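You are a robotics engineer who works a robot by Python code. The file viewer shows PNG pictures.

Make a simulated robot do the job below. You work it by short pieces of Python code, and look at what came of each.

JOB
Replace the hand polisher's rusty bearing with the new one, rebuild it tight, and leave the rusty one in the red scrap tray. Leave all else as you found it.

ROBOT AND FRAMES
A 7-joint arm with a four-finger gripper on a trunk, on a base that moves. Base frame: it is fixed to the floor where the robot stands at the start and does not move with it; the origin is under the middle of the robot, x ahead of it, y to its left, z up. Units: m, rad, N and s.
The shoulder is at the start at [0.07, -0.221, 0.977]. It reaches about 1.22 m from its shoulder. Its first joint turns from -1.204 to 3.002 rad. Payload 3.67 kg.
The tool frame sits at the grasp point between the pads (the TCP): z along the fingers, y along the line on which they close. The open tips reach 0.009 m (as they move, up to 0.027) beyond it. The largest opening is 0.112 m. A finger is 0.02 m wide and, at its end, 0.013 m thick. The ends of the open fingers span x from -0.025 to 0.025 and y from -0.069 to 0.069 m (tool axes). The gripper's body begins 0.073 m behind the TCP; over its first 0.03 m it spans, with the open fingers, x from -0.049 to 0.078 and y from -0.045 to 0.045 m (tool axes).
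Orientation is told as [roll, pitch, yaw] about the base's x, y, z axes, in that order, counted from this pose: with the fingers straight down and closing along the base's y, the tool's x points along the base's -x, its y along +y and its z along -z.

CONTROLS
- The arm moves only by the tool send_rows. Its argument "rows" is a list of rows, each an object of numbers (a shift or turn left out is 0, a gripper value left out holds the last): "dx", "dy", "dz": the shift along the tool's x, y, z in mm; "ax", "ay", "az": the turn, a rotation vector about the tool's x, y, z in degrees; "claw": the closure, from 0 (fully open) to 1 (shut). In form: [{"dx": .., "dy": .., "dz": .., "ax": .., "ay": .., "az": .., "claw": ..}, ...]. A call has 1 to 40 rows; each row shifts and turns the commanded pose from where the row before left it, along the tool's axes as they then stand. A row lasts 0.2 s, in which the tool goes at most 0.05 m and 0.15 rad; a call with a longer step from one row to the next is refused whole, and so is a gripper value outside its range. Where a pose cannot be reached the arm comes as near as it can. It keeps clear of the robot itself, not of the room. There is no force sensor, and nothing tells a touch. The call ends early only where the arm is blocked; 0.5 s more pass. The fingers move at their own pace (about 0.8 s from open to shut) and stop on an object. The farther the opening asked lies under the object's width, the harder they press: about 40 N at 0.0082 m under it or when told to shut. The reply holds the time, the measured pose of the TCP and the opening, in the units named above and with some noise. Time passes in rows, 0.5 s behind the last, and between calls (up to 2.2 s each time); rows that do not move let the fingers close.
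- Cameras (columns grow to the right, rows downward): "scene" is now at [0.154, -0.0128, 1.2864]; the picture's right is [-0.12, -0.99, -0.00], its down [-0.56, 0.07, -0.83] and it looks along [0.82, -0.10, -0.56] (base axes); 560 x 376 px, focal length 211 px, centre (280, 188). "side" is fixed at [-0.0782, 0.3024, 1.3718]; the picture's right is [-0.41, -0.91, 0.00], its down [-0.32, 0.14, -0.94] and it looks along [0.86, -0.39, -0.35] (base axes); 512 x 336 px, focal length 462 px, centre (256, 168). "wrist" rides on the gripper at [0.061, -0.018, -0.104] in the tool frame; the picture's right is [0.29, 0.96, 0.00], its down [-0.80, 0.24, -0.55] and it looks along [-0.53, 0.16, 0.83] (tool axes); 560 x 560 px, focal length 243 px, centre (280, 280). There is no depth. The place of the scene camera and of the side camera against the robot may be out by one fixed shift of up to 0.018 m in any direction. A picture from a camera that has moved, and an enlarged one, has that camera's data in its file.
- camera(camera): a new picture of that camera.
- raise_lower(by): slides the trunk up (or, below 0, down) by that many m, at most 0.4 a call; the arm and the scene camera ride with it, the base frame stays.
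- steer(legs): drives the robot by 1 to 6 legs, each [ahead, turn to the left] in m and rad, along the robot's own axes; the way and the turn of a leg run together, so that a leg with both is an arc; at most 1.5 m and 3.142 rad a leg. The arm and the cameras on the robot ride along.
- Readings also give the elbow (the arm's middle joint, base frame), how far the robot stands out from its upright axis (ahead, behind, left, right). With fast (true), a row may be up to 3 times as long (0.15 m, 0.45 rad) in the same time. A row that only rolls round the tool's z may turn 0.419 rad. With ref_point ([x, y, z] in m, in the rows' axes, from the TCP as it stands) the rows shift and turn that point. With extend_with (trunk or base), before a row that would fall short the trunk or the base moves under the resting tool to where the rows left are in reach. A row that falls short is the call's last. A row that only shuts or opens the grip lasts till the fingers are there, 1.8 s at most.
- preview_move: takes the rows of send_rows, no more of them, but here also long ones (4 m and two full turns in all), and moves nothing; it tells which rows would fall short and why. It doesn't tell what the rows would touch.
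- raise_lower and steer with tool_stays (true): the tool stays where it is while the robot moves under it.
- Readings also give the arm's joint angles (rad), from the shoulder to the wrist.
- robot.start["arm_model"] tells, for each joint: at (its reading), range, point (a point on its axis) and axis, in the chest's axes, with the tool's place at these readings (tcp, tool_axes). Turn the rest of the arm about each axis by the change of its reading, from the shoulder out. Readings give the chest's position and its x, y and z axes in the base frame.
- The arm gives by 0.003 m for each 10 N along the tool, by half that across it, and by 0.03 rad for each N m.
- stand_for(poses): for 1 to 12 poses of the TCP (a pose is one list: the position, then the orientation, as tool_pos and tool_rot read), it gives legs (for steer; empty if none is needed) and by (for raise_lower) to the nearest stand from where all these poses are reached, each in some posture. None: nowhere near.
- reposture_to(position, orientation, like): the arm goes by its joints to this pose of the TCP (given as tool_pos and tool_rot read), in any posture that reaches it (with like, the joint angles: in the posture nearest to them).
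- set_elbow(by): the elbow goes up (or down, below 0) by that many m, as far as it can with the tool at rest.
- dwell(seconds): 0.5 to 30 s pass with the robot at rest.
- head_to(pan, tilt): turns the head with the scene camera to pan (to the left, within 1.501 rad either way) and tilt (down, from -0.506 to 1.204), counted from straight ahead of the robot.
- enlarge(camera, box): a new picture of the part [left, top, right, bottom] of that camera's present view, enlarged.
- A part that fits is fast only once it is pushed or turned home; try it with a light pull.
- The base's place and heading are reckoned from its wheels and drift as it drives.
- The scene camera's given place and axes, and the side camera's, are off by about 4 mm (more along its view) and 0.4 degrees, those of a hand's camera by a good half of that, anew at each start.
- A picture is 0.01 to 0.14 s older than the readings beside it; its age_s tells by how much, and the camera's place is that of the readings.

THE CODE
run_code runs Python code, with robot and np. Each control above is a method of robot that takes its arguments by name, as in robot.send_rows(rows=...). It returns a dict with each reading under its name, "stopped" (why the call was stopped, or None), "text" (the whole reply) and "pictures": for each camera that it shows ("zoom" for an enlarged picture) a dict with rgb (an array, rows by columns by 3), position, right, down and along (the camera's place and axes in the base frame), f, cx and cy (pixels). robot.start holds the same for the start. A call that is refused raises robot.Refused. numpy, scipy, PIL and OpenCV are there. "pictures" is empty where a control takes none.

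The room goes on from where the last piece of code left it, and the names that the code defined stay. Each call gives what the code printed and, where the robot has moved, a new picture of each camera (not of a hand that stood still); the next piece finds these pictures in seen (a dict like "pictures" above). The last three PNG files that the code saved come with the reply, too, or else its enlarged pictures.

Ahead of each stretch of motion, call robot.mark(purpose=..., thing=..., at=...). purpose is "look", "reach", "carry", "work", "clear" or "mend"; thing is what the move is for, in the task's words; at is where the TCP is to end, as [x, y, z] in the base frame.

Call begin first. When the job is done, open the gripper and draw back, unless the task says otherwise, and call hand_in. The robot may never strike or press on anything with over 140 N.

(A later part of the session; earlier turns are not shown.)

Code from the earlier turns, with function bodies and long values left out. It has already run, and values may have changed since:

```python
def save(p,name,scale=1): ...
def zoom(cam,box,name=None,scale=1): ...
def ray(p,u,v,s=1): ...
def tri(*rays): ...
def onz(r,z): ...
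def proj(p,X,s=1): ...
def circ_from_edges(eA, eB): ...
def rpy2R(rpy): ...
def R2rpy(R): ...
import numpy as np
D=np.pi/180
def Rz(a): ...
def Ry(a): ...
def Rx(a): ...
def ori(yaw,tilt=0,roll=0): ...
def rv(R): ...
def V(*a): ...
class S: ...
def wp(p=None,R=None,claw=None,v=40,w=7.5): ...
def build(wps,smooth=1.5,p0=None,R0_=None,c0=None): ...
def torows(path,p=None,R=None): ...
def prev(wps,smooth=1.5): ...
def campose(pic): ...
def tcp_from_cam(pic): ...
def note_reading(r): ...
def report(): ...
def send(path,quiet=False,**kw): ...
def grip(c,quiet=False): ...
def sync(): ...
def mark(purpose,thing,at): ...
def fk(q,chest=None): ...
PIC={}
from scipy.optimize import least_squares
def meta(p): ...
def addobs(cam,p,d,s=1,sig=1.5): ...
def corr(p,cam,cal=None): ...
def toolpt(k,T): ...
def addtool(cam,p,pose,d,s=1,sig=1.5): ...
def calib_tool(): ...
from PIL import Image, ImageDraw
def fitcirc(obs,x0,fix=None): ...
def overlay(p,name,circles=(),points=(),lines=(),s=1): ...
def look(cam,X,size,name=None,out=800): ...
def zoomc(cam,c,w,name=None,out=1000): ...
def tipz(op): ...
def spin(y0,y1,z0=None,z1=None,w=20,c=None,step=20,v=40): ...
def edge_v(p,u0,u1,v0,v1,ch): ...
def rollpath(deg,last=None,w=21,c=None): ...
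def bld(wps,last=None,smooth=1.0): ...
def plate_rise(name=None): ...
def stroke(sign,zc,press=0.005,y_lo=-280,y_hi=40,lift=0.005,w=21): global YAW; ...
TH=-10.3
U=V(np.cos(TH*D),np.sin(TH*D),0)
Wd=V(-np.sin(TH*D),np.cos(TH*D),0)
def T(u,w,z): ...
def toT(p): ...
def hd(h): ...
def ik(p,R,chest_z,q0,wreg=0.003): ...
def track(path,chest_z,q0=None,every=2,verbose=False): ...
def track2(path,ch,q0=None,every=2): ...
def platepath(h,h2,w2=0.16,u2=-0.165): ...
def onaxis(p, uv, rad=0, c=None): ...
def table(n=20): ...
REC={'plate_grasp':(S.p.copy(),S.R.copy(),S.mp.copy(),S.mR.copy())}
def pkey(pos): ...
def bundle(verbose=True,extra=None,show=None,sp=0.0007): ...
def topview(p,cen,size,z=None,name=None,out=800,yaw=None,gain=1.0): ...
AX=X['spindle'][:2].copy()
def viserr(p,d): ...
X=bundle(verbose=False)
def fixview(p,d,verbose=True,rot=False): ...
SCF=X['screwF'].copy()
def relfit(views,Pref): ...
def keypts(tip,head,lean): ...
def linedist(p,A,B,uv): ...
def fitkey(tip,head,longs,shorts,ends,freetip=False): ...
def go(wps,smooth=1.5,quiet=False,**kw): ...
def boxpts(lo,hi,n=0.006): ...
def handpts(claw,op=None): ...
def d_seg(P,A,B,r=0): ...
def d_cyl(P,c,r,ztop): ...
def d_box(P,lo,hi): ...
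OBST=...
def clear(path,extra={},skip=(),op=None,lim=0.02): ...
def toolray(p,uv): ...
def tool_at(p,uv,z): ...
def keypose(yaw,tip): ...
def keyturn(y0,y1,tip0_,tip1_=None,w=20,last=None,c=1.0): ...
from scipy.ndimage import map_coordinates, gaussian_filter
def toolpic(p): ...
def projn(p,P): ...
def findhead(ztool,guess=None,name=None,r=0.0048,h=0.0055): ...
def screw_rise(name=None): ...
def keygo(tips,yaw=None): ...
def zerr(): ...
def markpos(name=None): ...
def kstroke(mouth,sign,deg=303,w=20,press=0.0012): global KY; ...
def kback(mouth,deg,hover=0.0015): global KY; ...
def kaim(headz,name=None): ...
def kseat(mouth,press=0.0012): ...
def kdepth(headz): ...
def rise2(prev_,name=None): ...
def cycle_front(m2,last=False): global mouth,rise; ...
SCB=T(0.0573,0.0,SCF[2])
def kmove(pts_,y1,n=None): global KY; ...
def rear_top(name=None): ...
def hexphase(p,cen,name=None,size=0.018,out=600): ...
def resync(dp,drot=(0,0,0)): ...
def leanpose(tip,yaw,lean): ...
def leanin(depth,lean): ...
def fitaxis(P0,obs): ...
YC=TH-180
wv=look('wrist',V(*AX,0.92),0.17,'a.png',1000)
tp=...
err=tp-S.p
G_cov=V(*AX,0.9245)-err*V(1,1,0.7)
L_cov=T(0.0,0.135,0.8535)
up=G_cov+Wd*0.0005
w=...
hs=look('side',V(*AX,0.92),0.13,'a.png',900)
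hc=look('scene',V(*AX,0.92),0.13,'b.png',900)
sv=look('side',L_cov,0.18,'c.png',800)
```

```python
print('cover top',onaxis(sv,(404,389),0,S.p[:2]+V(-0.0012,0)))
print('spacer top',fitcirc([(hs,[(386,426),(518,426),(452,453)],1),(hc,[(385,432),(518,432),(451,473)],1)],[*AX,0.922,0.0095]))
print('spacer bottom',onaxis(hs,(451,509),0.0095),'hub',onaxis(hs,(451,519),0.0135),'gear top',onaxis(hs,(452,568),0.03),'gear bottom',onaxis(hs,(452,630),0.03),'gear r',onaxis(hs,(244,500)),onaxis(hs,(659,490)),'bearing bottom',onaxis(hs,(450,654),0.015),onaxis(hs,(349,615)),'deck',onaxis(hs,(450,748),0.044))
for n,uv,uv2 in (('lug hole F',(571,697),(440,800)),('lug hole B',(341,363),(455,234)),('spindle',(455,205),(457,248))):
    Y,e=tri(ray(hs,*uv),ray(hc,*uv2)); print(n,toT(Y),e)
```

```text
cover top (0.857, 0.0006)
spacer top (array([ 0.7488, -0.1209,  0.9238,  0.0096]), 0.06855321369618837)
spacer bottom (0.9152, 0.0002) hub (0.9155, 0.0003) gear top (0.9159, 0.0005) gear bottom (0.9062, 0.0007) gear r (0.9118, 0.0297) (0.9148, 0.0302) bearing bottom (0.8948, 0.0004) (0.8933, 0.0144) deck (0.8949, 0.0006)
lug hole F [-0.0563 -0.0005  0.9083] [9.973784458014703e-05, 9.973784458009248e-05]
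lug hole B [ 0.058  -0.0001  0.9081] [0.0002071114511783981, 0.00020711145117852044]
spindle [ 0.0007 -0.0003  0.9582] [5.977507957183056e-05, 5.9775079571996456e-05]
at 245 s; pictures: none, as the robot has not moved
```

```python
go([wp(S.p-V(0,0,0.003),v=2)],smooth=0.6)
REC['cover_laid']=(S.p.copy(),S.R.copy(),S.mp.copy(),S.mR.copy())
mark('clear','cover with its two screws',S.p+V(0,0,0.05))
grip(0.1,quiet=True)
OBST['head']=lambda P:d_cyl(P,AX,0.044,0.895); OBST['lugs']=lambda P:np.minimum(d_box(P,[-0.067,-0.01,0.87],[-0.045,0.01,0.9085]),d_box(P,[0.045,-0.01,0.87],[0.067,0.01,0.9085]))
OBST['body']=lambda P:d_box(P,[-0.035,-0.28,0.8],[0.035,-0.058,0.90])
OBST['cover']=lambda P:np.minimum(d_cyl(P,L_cov,0.044,0.855),d_box(P,[-0.067,0.125,0.8],[0.067,0.145,0.846]))
G_sp=V(*AX,0.9428)
mark('reach','brass spacer',G_sp)
w=[wp(S.p+V(0,0,0.045),v=20),wp(T(0,0.11,1.0),claw=0.6,v=35),wp(V(*AX,1.012),claw=0.72,v=30),wp(V(*AX,0.995),v=10)]
clear(build(w)); go(w)
wv=look('wrist',V(*AX,0.925),0.15,'a.png',1000)
```

```text
t 245.6 stopped None | meas [0.7701 0.0121 0.8506] rpy [ -0.04  -0.14 169.55] | meas-cmd mm [-2.32 -0.32  0.11] deg [ 0.06  0.13 -0.15] | open 0.0867 
   q [1.621 0.363 1.161 1.51  1.649 1.183 1.304] elbow [0.5468, -0.3763, 1.2508] chest z 1.2389 base [-0.023, 0.0029, -0.001]
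clearance mm {'table': (19.2, 0), 'board': (13.2, 0), 'head': (19.8, 0), 'spindle': (15.2, 12), 'sheet': (17.6, 0), 'cover': (6.6, 0)} of 13
t 249.4 stopped None | meas [ 0.7465 -0.1211  0.9948] rpy [  0.05  -0.03 169.6 ] | meas-cmd mm [-1.8  -0.65 -0.18] deg [-0.05  0.04 -0.1 ] | open 0.0313 
   q [1.803 0.635 1.203 1.723 1.726 1.321 1.215] elbow [0.4792, -0.5041, 1.3289] chest z 1.2414 base [-0.023, 0.0029, -0.001]
at 249 s; pictures: scene, wrist, side, a.png
```

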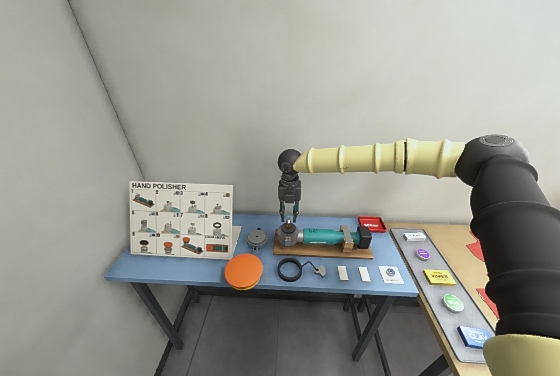

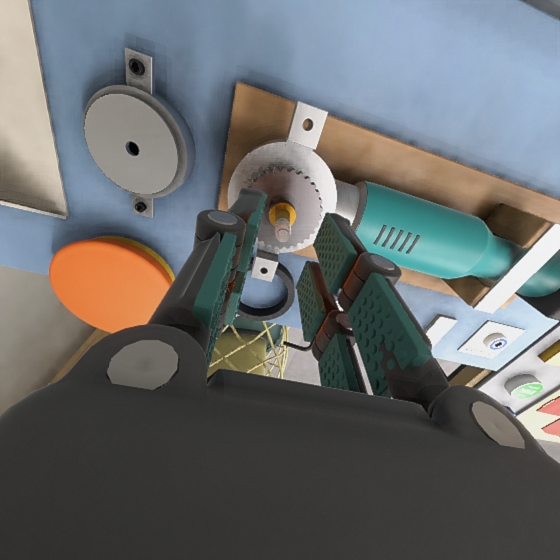

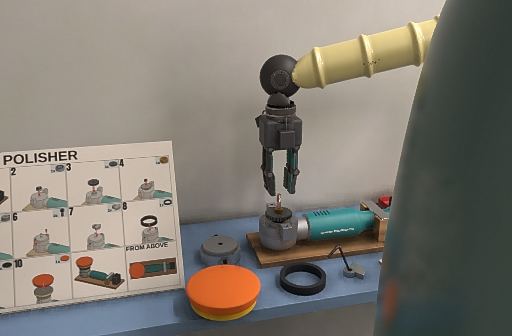

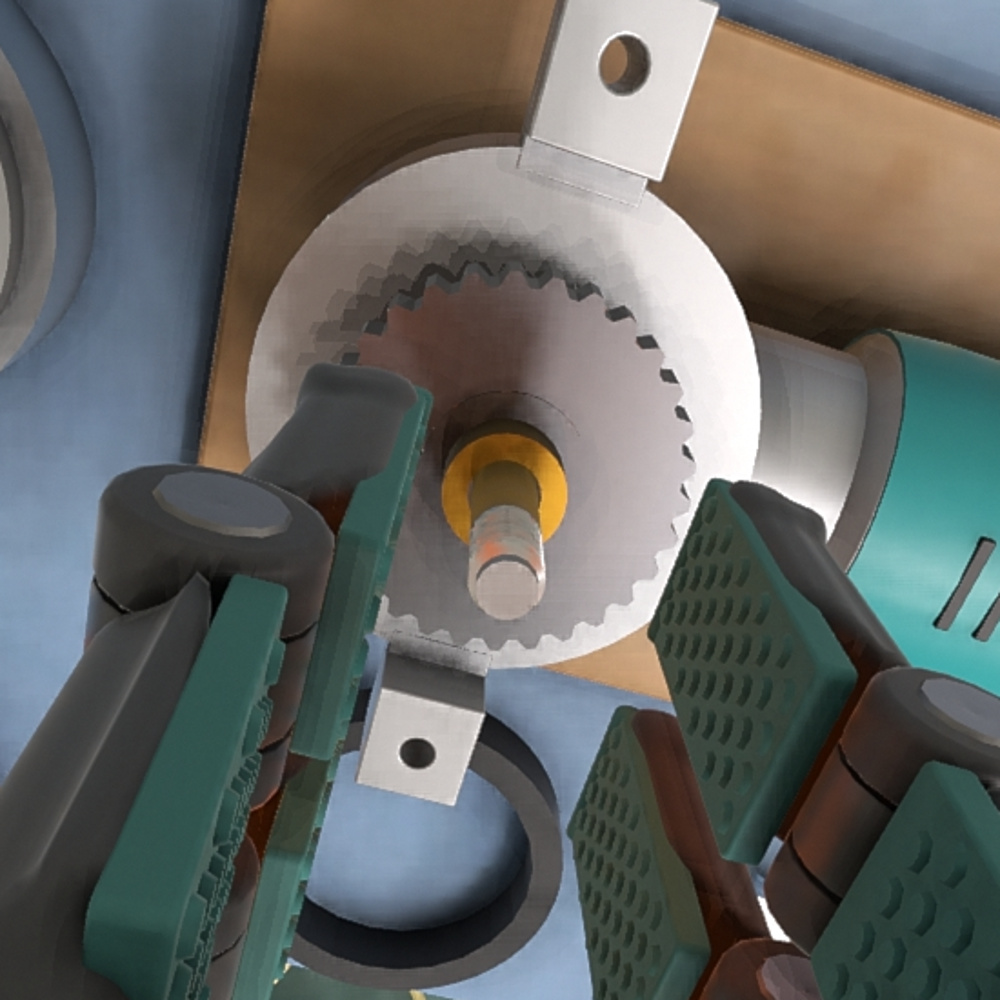

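```python
LF=T(-0.0566,-0.0004,0.9085);LB=T(0.0576,-0.0001,0.9085);SP=T(0.0004,-0.0002,0.9583)
def findcirc(cam,cen,r,size=None,name=None,rng=0.004,R=np.eye(3),arc=None,sign=0,out=500,pic=None):
    "centre (pixel) of a level circle of radius r near cen; returns picture, pixel, score"
    size=size or 2*(r+rng)*1.5
    p=pic or look(cam,cen,size,None,out); im=np.asarray(p['rgb']).astype(float)
    G=[np.log(gaussian_filter(im[...,k],1.5)+15) for k in range(3)]
    th=np.linspace(0,2*np.pi,90,endpoint=False) if arc is None else np.linspace(arc[0]*D,arc[1]*D,60)
    C=np.stack([np.cos(th),np.sin(th),0*th],1)@R.T
    H=projn(p,cen+r*C); n=projn(p,cen+r*1.05*C)-H; n/=np.linalg.norm(n,axis=1)[:,None]
    c0=proj(p,cen); k=p['f']/((cen-p['position'])@p['along']); m=int(rng*k)
    def score(d,kk=0):
        a=H+d+n*(2.5+kk);b=H+d-n*(2.5-kk)
        df=np.array([map_coordinates(g,[a[:,1]-.5,a[:,0]-.5],order=1,mode='nearest')-map_coordinates(g,[b[:,1]-.5,b[:,0]-.5],order=1,mode='nearest') for g in G])
        s=np.abs(df).mean(0) if sign==0 else sign*df.mean(0)
        return np.clip(s,-0.15,0.25).mean()
    st_=3
    best=max((score(V(i,j)),i,j) for i in range(-m,m+1,st_) for j in range(-m,m+1,st_))
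    best=max((score(V(i,j),kk),i,j,kk) for i in np.arange(best[1]-3,best[1]+3.1,0.5) for j in np.arange(best[2]-3,best[2]+3.1,0.5) for kk in (-3,-2,-1,0,1,2,3))
    d=V(best[1],best[2])
    im=Image.fromarray(im.astype(np.uint8)); dr=ImageDraw.Draw(im)
    for u in (H+d+n*best[3])[::3]: dr.ellipse([u[0]-1,u[1]-1,u[0]+1,u[1]+1],fill=(0,255,0))
    if name: im.save(name)
    S.dbg.append(im)
    return p,c0+d,best[0],best[3]/k
S.dbg=[]
def sheet(name='a.png',w=400):
    ims=[i.resize((w,w)) for i in S.dbg[-4:]]; o=Image.new('RGB',(w*len(ims),w))
    for i,im in enumerate(ims): o.paste(im,(i*w,0))
    o.save(name); S.dbg=[]
def locate(marks=None,verbose=True):
    "true TCP from landmarks seen by the wrist camera"
    marks=marks or [(LF,0.0031),(LB,0.0031),(SP,0.004)]
    ob=[(findcirc('wrist',P_,r),P_) for P_,r in marks]
    def f(x):
        r=[]
        for (p,uv,sc,dk),P_ in ob:
            r+=list((proj(p,P_-x)-uv)*((P_-p['position'])@p['along'])/p['f']/0.00015)
        return np.array(r+list(x/0.0012))
    s=least_squares(f,np.zeros(3),x_scale=0.001,loss='soft_l1'); tp=S.mp+s.x
    if verbose: print('scores',[(round(o[0][2],2),round(o[0][3]*1000,2)) for o in ob],'res mm',np.round(s.fun[:-3]*0.15,2),'true-cmd',np.round((tp-S.p)*1000,2))
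    return tp
q,tp0=fixview(wv,[(SP,(507,590)),(LF,(418,753)),(LB,(625,65))])
tp=locate(); sheet()
AX3=V(SP[0],SP[1],0)
err=tp0-S.p
go([wp(AX3+V(0,0,0.9428)-err,claw=0.75,v=12)],smooth=1.5)
tp=locate([(LB,0.0031),(SP,0.004)]); sheet('b.png')
sv=look('side',V(*AX,0.925),0.08,'c.png',700)
```

```text
shift [0.52 0.48 0.39] res px [ 0.7 -0.3 -0.6  0.7 -0.5 -0.2] true-cmd [-1.28 -0.17  0.2 ]
scores [(np.float64(0.24), np.float64(0.13)), (np.float64(0.21), np.float64(0.13)), (np.float64(0.2), np.float64(-0.05))] res mm [-0.04  0.1   0.    0.02  0.03 -0.14] true-cmd [-1.28 -0.24  0.14]
t 250.9 stopped None | meas [ 0.7479 -0.1192  0.9427] rpy [ -0.05   0.15 169.55] | meas-cmd mm [-1.99  1.32  0.11] deg [ 0.02 -0.15 -0.15] | open 0.028 
   q [1.752 0.621 1.169 1.709 1.679 1.258 1.223] elbow [0.484, -0.4976, 1.3081] chest z 1.2415 base [-0.023, 0.0029, -0.001]
scores [(np.float64(0.21), np.float64(0.09)), (np.float64(0.25), np.float64(-0.1))] res mm [ 0.08 -0.01 -0.06  0.01] true-cmd [-0.19  0.24  1.06]
at 251 s; pictures: scene, wrist, side, a.png, b.png, c.png
```

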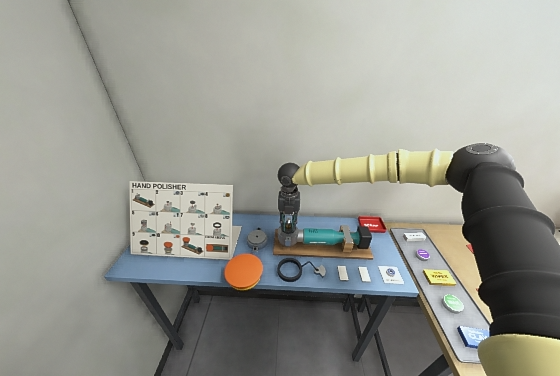

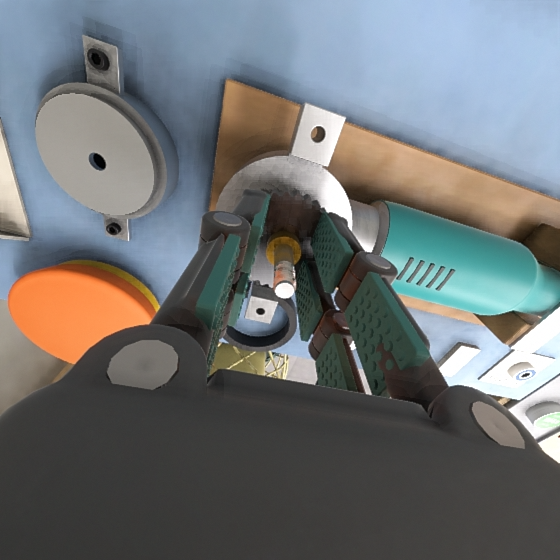

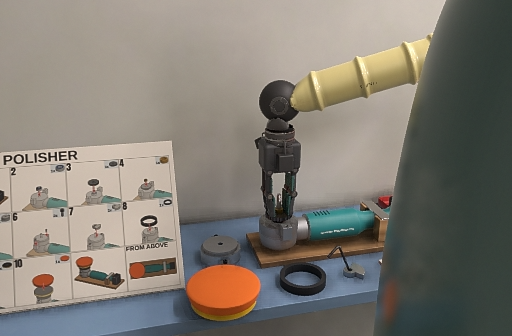

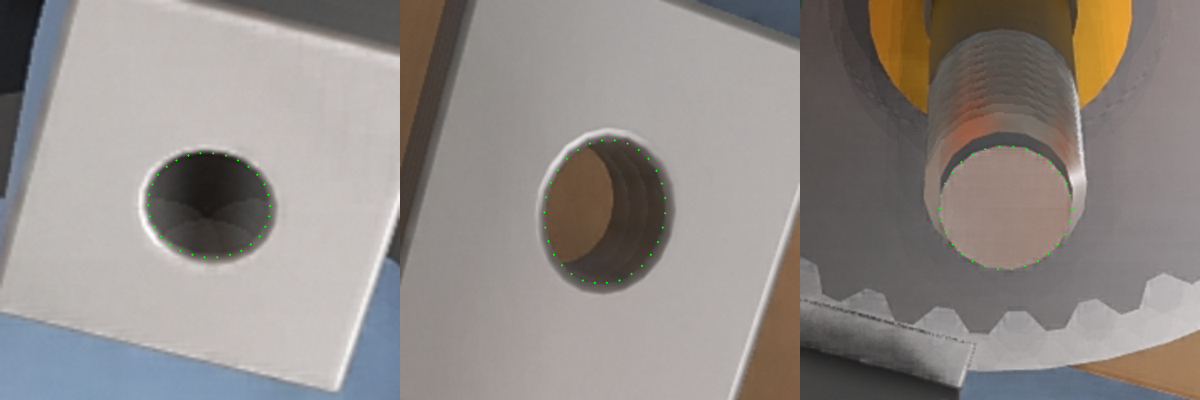

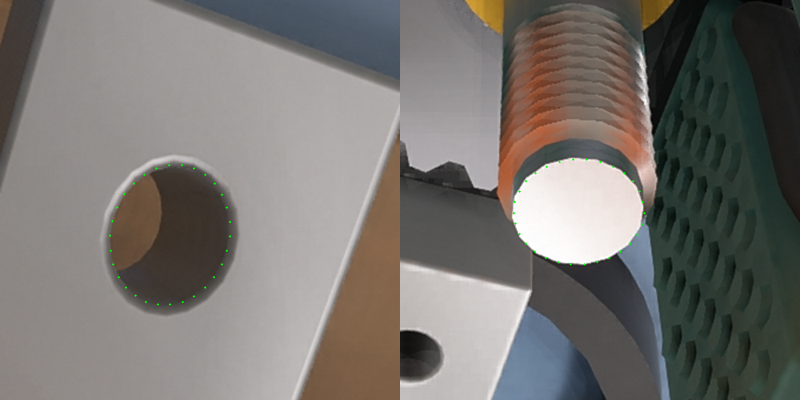

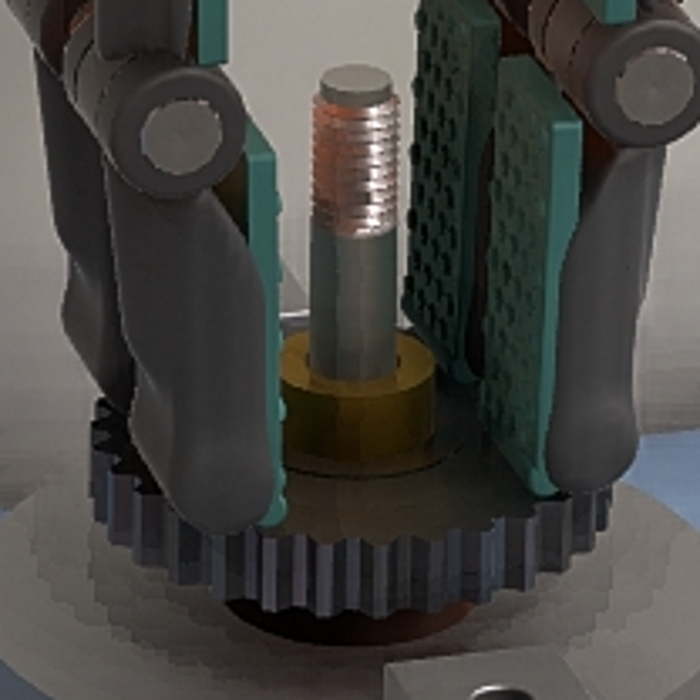

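```python
go([wp(S.p+(AX3+V(0,0,0.9428)-tp),claw=0.79,v=3)],smooth=0.5,quiet=True)
grip(1.0)
tp=locate([(LB,0.0031),(SP,0.004)]); REC['sp_true']=tp; print(toT(tp)); S.dbg=[]
mark('work','lift the brass spacer off',S.p+V(0,0,0.055))
go([wp(S.p+V(0,0,0.006),v=4),wp(S.p+V(0,0,0.054),v=11)],smooth=1)
wv=look('wrist',S.mp+V(0,0,-0.025),0.06,'a.png',700)
sv=look('side',V(*AX,0.945),0.11,'b.png',700)
```

```text
t 252.3 stopped None | meas [ 0.7466 -0.1202  0.9437] rpy [ -0.06  -0.01 169.5 ] | meas-cmd mm [-2.19  0.77  1.92] deg [ 0.06 -0.   -0.2 ] | open 0.0145 
   q [1.752 0.623 1.168 1.71  1.681 1.258 1.222] elbow [0.4844, -0.5008, 1.3068] chest z 1.2413 base [-0.023, 0.0029, -0.001]
scores [(np.float64(0.21), np.float64(0.13)), (np.float64(0.25), np.float64(-0.05))] res mm [ 0.03  0.   -0.02 -0.02] true-cmd [-0.51 -0.05  1.45]
[ 0.0001 -0.0005  0.9432]
t 254.1 stopped None | meas [ 0.7459 -0.1217  0.9949] rpy [ -0.1   -0.06 169.61] | meas-cmd mm [-2.96 -0.76 -0.83] deg [ 0.11  0.04 -0.09] | open 0.0145 
   q [1.808 0.639 1.201 1.723 1.728 1.319 1.211] elbow [0.4753, -0.5042, 1.3285] chest z 1.24 base [-0.023, 0.0029, -0.001]
at 254 s; pictures: scene, wrist, side, a.png, b.png
```

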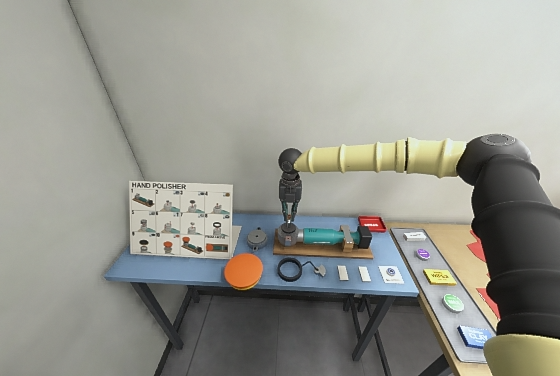

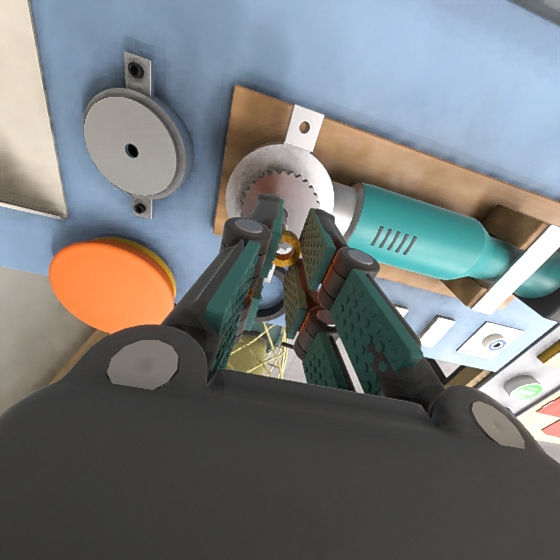

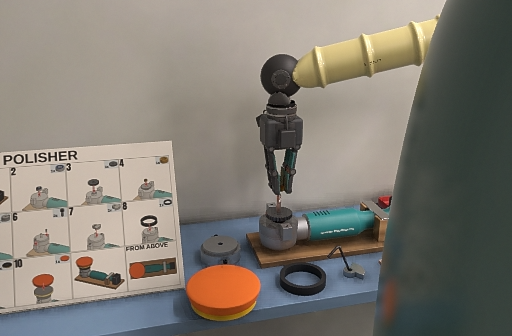

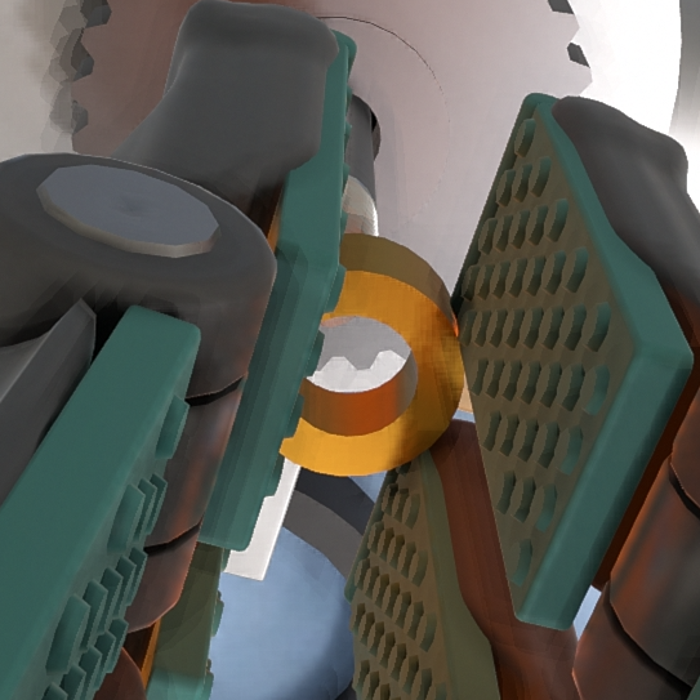

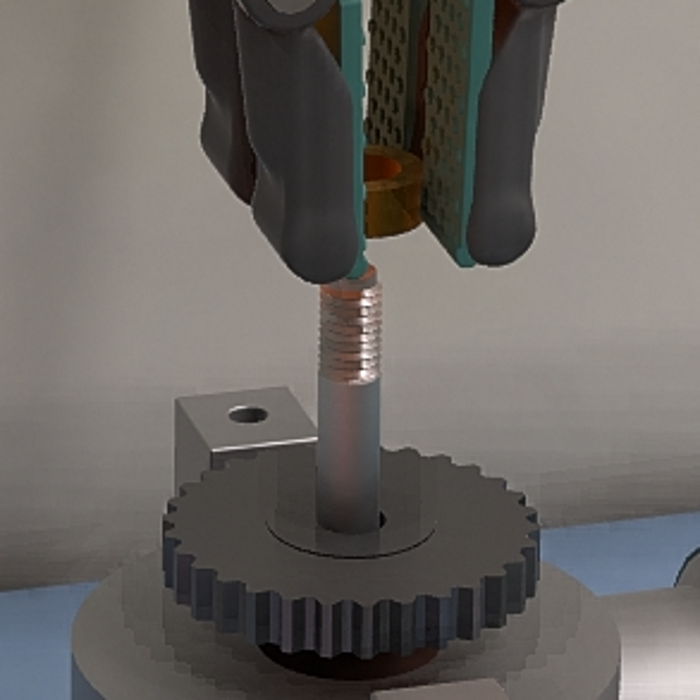

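```python
import inspect
import types
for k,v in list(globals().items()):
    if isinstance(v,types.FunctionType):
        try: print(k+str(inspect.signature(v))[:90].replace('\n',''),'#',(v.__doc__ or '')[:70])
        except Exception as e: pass
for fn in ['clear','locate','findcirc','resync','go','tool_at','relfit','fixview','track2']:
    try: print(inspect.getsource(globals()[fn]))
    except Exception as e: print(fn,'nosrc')
for c_ in ['scene','side','wrist']:
    p_=robot.camera(camera=c_)['pictures'][c_]
    Image.fromarray(np.asarray(p_['rgb']).astype(np.uint8)).resize((p_['rgb'].shape[1]*2,p_['rgb'].shape[0]*2),Image.BICUBIC).save(c_+'.png')
```

```text
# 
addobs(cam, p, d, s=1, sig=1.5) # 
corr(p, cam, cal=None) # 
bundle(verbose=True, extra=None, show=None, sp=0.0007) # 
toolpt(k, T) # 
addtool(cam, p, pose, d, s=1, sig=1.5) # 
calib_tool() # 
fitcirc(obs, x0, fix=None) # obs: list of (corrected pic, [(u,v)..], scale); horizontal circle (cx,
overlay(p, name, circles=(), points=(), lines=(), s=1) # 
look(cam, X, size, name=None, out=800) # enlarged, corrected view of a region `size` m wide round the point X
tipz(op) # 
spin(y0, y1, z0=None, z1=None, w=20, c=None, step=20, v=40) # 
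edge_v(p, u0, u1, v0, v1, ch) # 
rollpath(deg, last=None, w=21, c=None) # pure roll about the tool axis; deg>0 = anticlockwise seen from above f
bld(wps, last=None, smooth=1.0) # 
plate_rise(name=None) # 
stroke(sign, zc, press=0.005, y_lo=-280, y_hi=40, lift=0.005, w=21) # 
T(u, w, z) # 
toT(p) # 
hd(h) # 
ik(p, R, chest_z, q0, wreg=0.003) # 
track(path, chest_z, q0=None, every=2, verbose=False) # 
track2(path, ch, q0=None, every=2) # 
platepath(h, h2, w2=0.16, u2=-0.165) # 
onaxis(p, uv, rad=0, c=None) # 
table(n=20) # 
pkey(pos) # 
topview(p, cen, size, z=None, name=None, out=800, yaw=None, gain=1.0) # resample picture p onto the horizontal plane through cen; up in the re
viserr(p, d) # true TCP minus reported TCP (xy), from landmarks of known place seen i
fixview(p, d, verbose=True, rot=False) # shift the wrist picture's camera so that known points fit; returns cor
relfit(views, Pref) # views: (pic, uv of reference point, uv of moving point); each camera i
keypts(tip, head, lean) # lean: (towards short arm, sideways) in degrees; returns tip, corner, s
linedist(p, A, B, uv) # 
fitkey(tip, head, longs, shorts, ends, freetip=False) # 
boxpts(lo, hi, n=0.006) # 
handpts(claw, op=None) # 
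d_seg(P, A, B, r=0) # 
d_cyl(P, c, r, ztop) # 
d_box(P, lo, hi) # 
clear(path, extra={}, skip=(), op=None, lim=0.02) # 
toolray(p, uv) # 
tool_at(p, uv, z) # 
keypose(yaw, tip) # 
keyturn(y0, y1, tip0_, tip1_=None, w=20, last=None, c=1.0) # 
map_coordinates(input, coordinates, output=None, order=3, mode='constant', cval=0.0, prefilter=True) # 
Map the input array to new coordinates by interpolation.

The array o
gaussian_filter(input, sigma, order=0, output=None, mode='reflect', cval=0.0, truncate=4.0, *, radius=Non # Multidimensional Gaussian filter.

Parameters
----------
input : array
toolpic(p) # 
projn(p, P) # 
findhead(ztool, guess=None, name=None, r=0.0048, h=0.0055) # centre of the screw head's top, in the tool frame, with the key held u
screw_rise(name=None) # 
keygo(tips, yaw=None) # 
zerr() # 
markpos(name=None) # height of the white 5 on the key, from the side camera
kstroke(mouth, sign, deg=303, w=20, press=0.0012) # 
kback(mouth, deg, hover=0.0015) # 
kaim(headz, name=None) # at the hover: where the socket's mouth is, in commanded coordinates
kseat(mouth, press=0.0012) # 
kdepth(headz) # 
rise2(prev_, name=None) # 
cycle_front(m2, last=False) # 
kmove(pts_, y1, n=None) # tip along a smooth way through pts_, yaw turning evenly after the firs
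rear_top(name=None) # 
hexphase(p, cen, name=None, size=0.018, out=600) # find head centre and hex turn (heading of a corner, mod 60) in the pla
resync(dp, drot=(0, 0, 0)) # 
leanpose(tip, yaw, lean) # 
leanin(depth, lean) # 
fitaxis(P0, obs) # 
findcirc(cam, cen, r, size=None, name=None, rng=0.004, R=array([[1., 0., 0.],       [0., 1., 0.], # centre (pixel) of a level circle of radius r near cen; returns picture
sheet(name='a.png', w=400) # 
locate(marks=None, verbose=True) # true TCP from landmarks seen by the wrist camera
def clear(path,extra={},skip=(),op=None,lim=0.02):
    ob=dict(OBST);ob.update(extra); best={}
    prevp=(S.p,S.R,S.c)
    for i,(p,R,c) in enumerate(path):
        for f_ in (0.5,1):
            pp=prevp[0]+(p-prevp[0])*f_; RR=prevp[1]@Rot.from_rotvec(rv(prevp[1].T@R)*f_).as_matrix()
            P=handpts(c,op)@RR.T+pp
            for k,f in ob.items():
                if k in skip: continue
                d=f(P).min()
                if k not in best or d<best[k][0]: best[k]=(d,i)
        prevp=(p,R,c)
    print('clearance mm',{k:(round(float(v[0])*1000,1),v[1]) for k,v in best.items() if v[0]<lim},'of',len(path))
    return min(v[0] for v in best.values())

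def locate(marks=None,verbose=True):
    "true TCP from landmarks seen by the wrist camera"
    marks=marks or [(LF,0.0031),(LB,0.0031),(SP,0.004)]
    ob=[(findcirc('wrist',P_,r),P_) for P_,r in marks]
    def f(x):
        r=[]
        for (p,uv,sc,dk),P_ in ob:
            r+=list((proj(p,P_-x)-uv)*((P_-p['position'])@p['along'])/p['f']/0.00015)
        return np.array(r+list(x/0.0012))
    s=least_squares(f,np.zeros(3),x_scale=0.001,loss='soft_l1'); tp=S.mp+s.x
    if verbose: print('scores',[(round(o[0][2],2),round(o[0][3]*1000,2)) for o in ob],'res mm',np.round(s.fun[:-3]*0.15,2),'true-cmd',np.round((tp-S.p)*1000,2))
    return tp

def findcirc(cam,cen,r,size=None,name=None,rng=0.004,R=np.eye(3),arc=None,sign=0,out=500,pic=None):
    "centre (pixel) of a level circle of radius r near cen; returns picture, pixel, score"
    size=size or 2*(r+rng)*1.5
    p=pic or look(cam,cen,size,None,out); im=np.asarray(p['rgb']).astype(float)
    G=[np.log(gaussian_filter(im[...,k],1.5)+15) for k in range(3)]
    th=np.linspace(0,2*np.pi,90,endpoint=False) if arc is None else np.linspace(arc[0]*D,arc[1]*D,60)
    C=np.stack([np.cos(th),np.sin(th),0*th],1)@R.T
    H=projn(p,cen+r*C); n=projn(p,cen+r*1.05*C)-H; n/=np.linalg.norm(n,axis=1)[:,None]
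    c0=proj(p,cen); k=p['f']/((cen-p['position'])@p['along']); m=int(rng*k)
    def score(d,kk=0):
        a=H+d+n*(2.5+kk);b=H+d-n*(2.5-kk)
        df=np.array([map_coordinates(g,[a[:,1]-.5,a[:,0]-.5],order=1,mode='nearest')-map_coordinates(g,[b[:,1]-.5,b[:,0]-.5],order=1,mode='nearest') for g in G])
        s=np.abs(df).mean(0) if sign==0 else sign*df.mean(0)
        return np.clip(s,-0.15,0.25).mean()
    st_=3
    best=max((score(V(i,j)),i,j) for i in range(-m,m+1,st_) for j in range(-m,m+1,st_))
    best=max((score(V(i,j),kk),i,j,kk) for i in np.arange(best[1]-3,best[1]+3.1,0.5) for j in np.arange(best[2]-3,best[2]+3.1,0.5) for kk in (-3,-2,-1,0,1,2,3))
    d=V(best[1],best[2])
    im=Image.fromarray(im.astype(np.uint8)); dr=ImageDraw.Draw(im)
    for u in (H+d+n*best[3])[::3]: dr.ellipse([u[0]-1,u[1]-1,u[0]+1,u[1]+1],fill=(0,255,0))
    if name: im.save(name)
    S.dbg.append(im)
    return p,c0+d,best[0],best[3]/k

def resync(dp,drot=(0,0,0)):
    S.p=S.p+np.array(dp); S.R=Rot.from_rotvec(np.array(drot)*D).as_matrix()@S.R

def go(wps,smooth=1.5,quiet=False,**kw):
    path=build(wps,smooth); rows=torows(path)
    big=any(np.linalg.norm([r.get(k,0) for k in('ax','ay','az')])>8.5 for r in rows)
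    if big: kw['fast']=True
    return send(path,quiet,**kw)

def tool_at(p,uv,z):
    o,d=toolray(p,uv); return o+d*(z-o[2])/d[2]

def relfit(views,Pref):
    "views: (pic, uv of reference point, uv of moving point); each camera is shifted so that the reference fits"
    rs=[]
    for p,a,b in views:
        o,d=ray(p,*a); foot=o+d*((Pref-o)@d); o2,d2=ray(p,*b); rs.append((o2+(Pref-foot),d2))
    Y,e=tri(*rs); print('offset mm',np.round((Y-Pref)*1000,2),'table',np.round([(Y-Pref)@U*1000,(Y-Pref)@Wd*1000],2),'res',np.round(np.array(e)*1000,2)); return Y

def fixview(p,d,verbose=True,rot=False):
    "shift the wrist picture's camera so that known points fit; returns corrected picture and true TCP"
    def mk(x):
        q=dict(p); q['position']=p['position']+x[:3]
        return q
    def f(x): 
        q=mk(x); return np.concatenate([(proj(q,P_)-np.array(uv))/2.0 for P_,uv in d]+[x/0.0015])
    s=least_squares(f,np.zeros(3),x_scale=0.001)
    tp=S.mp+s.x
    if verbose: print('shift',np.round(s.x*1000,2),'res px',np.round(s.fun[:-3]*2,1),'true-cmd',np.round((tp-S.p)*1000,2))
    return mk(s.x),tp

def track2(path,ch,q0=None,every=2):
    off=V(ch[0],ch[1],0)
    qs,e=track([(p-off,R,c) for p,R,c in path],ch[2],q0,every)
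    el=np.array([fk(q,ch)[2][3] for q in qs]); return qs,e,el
at 254 s; pictures: scene.png, side.png, wrist.png
```

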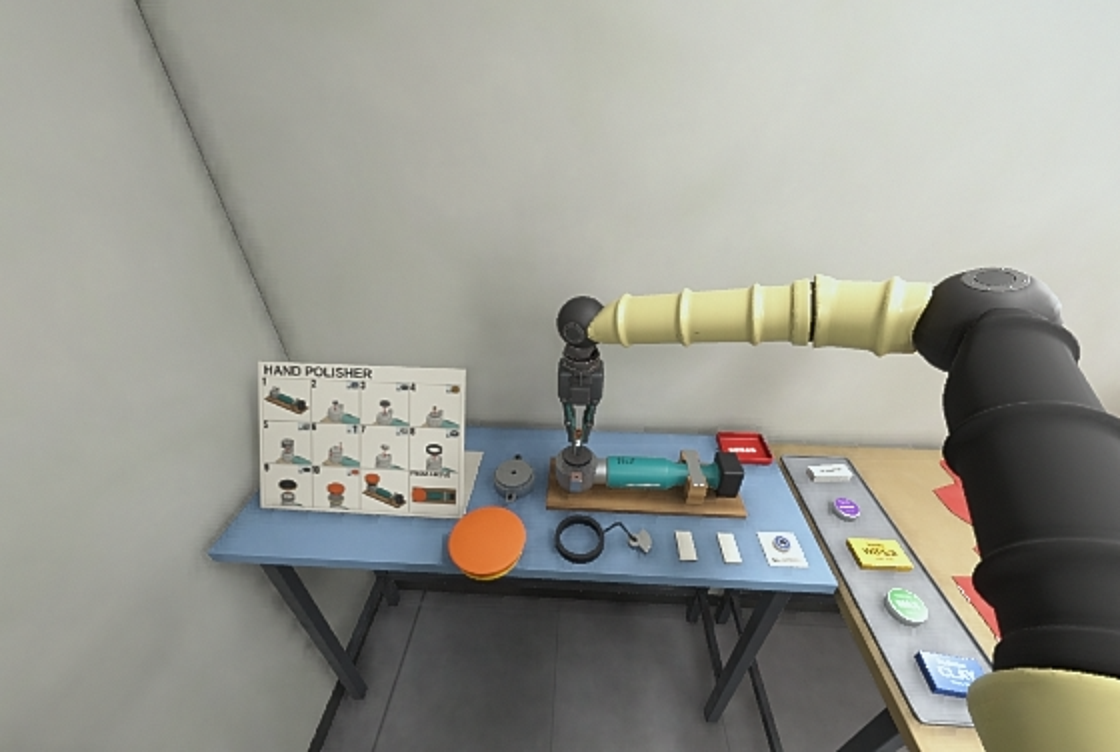

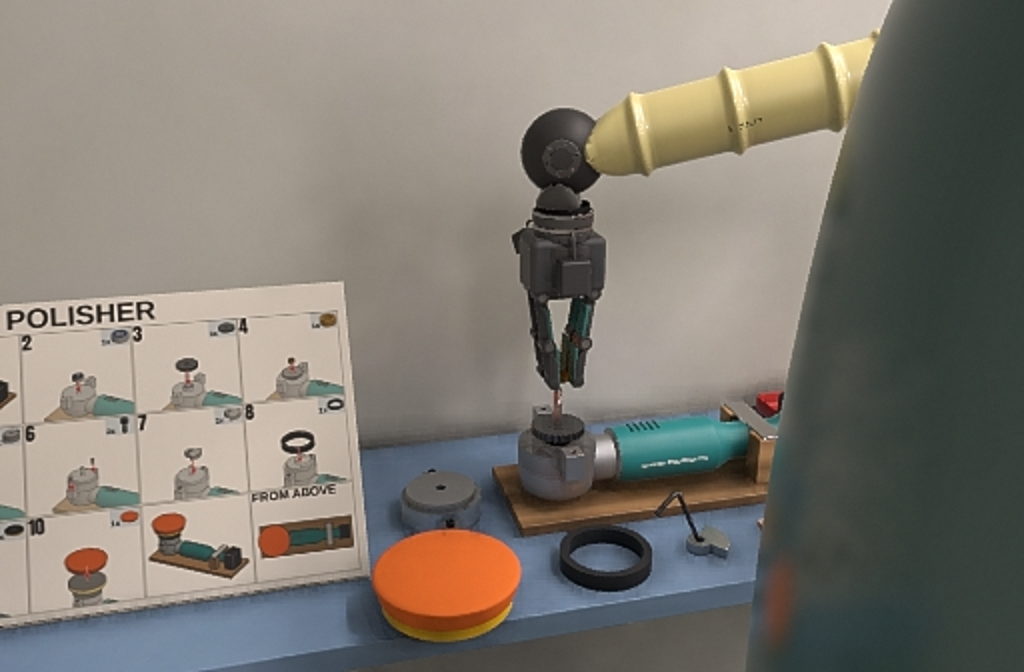

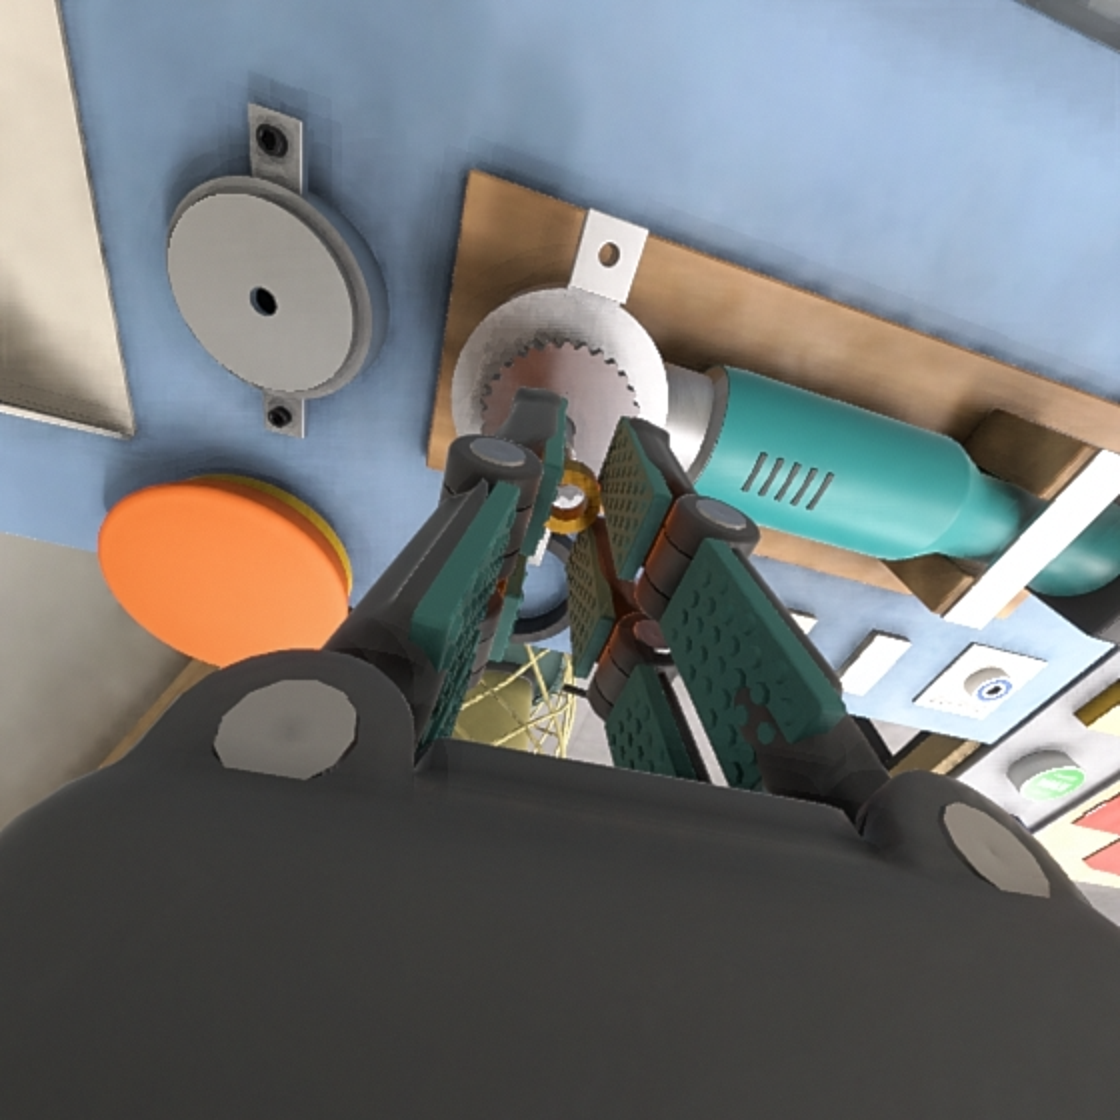

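```python
L_sp=T(-0.10,0.063,0.8485)
Rc=ori(YC)
wps=[wp(T(-0.05,0.04,0.9957),Rc),wp(L_sp+V(0,0,0.07),Rc),wp(L_sp+V(0,0,0.008),Rc,v=25)]
path=build(wps); clear(path,op=0.0145); print(prev(wps))
clear([(L_sp,Rc,0.76)],op=0.026)
print(S.c,S.open)
# opening vs. claw
print([(round(c_,2)) for c_ in (0.1,0.5,0.55)])
```

```text
clearance mm {'table': (10.7, 7), 'board': (6.0, 7), 'spindle': (10.5, 1), 'plate': (15.3, 7), 'ring': (7.3, 6)} of 8
(8, 'every row is in reach')
clearance mm {'table': (2.1, 0), 'board': (6.0, 0), 'head': (0.7, 0), 'spindle': (19.8, 0), 'lugs': (-4.7, 0), 'plate': (8.4, 0), 'ring': (1.8, 0)} of 1
1.0 0.0145
[0.1, 0.5, 0.55]
at 254 s; pictures: scene, wrist, side
```

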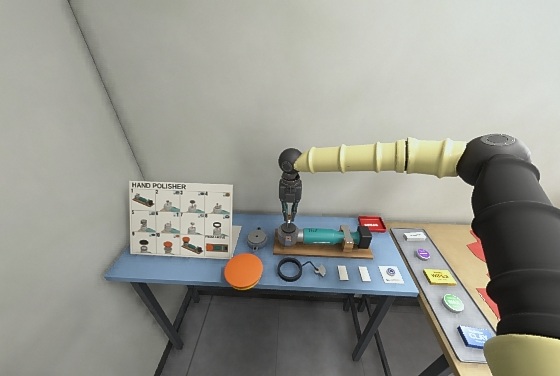

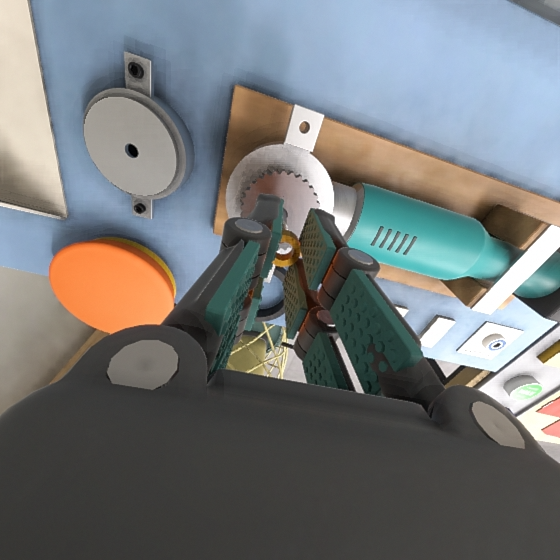

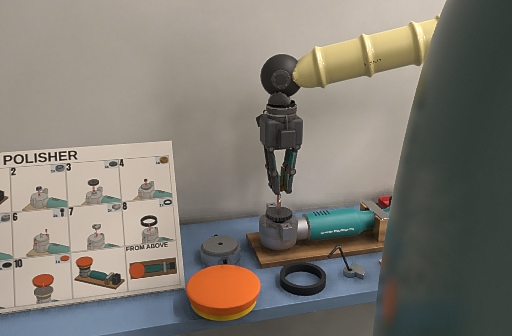

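```python
def clr(p,R,op,skip=('table',),extra={}):
    P=handpts(0,op)@R.T+p; ob=dict(OBST);ob.update(extra)
    d={k:float(f(P).min()) for k,f in ob.items() if k not in skip}; k=min(d,key=d.get); return d[k],k
res=[]
for u in np.arange(-0.17,0.12,0.01):
    for w in np.arange(-0.0,0.2,0.01):
        for yw in (YC,YC-25,YC+25):
            d,k=clr(T(u,w,0.8477),ori(yw),0.028); res.append((round(d*1000,1),round(u,3),round(w,3),round(yw),k))
res.sort(reverse=True); print(res[:25])
print([r for r in res if r[1]<0][:10])
```

```text
[(16.7, np.float64(0.08), np.float64(0.19), -190, 'cover'), (15.4, np.float64(0.09), np.float64(0.19), -165, 'cover'), (10.7, np.float64(0.09), np.float64(0.18), -165, 'cover'), (10.6, np.float64(0.08), np.float64(0.19), -215, 'wall'), (10.1, np.float64(0.08), np.float64(0.19), -165, 'cover'), (10.0, np.float64(0.07), np.float64(0.19), -165, 'cover'), (9.5, np.float64(0.08), np.float64(0.18), -215, 'cover'), (9.3, np.float64(-0.1), np.float64(0.07), -215, 'plate'), (9.0, np.float64(0.07), np.float64(0.19), -190, 'cover'), (8.8, np.float64(0.07), np.float64(0.19), -215, 'cover'), (8.7, np.float64(0.06), np.float64(0.19), -165, 'cover'), (8.0, np.float64(0.09), np.float64(0.19), -190, 'wall'), (8.0, np.float64(0.09), np.float64(0.18), -190, 'wall'), (8.0, np.float64(0.08), np.float64(0.18), -190, 'cover'), (6.7, np.float64(0.09), np.float64(0.09), -165, 'board'), (6.7, np.float64(-0.09), np.float64(0.09), -215, 'board'), (6.6, np.float64(0.1), np.float64(0.19), -165, 'wall'), (6.6, np.float64(0.1), np.float64(0.18), -165, 'wall'), (6.6, np.float64(0.1), np.float64(0.17), -165, 'wall'), (6.6, np.float64(0.1), np.float64(0.16), -165, 'wall'), (6.6, np.float64(0.1), np.float64(0.15), -165, 'wall'), (6.6, np.float64(0.1), np.float64(0.1), -165, 'wall'),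 (6.6, np.float64(0.1), np.float64(0.09), -165, 'wall'), (6.6, np.float64(0.1), np.float64(0.08), -165, 'wall'), (6.6, np.float64(0.1), np.float64(0.07), -165, 'wall')]
[(9.3, np.float64(-0.1), np.float64(0.07), -215, 'plate'), (6.7, np.float64(-0.09), np.float64(0.09), -215, 'board'), (4.3, np.float64(-0.09), np.float64(0.08), -215, 'board'), (4.3, np.float64(-0.09), np.float64(0.07), -215, 'board'), (3.9, np.float64(-0.09), np.float64(0.1), -215, 'plate'), (3.7, np.float64(-0.1), np.float64(0.08), -215, 'plate'), (3.2, np.float64(-0.1), np.float64(0.06), -215, 'board'), (3.0, np.float64(-0.07), np.float64(0.09), -190, 'board'), (3.0, np.float64(-0.08), np.float64(0.09), -190, 'board'), (2.6, np.float64(-0.08), np.float64(0.1), -215, 'cover')]
at 254 s; pictures: none, as the robot has not moved
```

```python
res=[]
for u in np.arange(-0.125,-0.085,0.003):
    for w in np.arange(0.05,0.1,0.003):
        for yw in (-205,-215,-225,-235):
            d,k=clr(T(u,w,0.8477),ori(yw),0.026); res.append((round(d*1000,1),round(float(u),3),round(float(w),3),round(yw),k))
res.sort(reverse=True); print(res[:8])
_,u_,w_,YS,_k=res[0]
L_sp=T(u_,w_,0.8477); Rs_=ori(YS)
wps=[wp(T(-0.05,0.04,0.9957),ori((YC+YS)/2)),wp(L_sp+V(0,0,0.08),Rs_),wp(L_sp+V(0,0,0.008),Rs_,v=25)]
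path=build(wps); clear(path,op=0.0145); print(prev(wps))
```

```text
[(14.4, -0.092, 0.083, -235, 'board'), (14.2, -0.092, 0.086, -235, 'plate'), (14.2, -0.095, 0.083, -235, 'plate'), (12.8, -0.095, 0.08, -225, 'board'), (12.8, -0.095, 0.077, -225, 'board'), (12.4, -0.095, 0.086, -235, 'plate'), (12.4, -0.098, 0.077, -225, 'plate'), (11.8, -0.092, 0.089, -235, 'plate')]
clearance mm {'table': (9.9, 10), 'board': (10.3, 10), 'spindle': (11.5, 1), 'plate': (15.9, 8)} of 11
(11, 'every row is in reach')
at 254 s; pictures: scene, wrist, side
```

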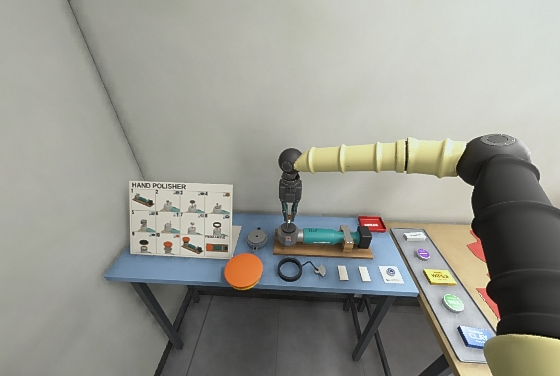

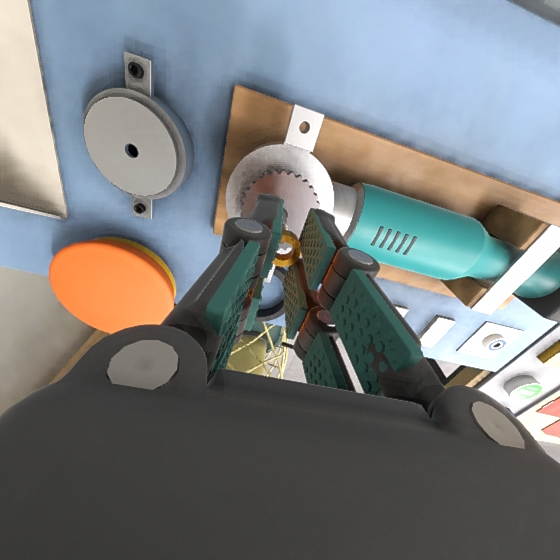

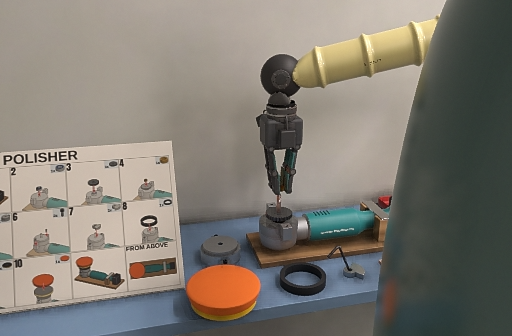

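```python
mark('carry','brass spacer',L_sp)
go([wp(T(-0.05,0.045,0.9957),ori((YC+YS)/2)),wp(L_sp+V(0,0,0.08),Rs_),wp(L_sp+V(0,0,0.004),Rs_,v=25)])
e=S.mp[2]-S.p[2]
go([wp(L_sp-V(0,0,np.clip(e,0,0.002)),v=5)],smooth=0.5)
p=look('wrist',S.mp+V(0,0,-0.024),0.07,'a.png'); p=look('side',S.mp+V(0,0,-0.02),0.09,'b.png')
```

```text
t 256.7 stopped None | meas [ 0.6733 -0.0215  0.8496] rpy [  0.09  -0.2  124.89] | meas-cmd mm [ 0.75  0.84 -2.08] deg [ 0.12  0.19 -0.11] | open 0.0145 
   q [1.677 0.48  1.093 1.806 1.569 1.131 2.264] elbow [0.5231, -0.4315, 1.2763] chest z 1.2409 base [-0.023, 0.0029, -0.001]
t 257.6 stopped None | meas [ 0.6712 -0.0215  0.8461] rpy [  0.12  -0.16 124.93] | meas-cmd mm [-1.38  0.81 -1.62] deg [ 0.07  0.19 -0.07] | open 0.0145 
   q [1.676 0.478 1.091 1.805 1.566 1.129 2.265] elbow [0.5244, -0.4336, 1.2714] chest z 1.2409 base [-0.023, 0.0029, -0.001]
at 258 s; pictures: scene, wrist, side, a.png, b.png
```

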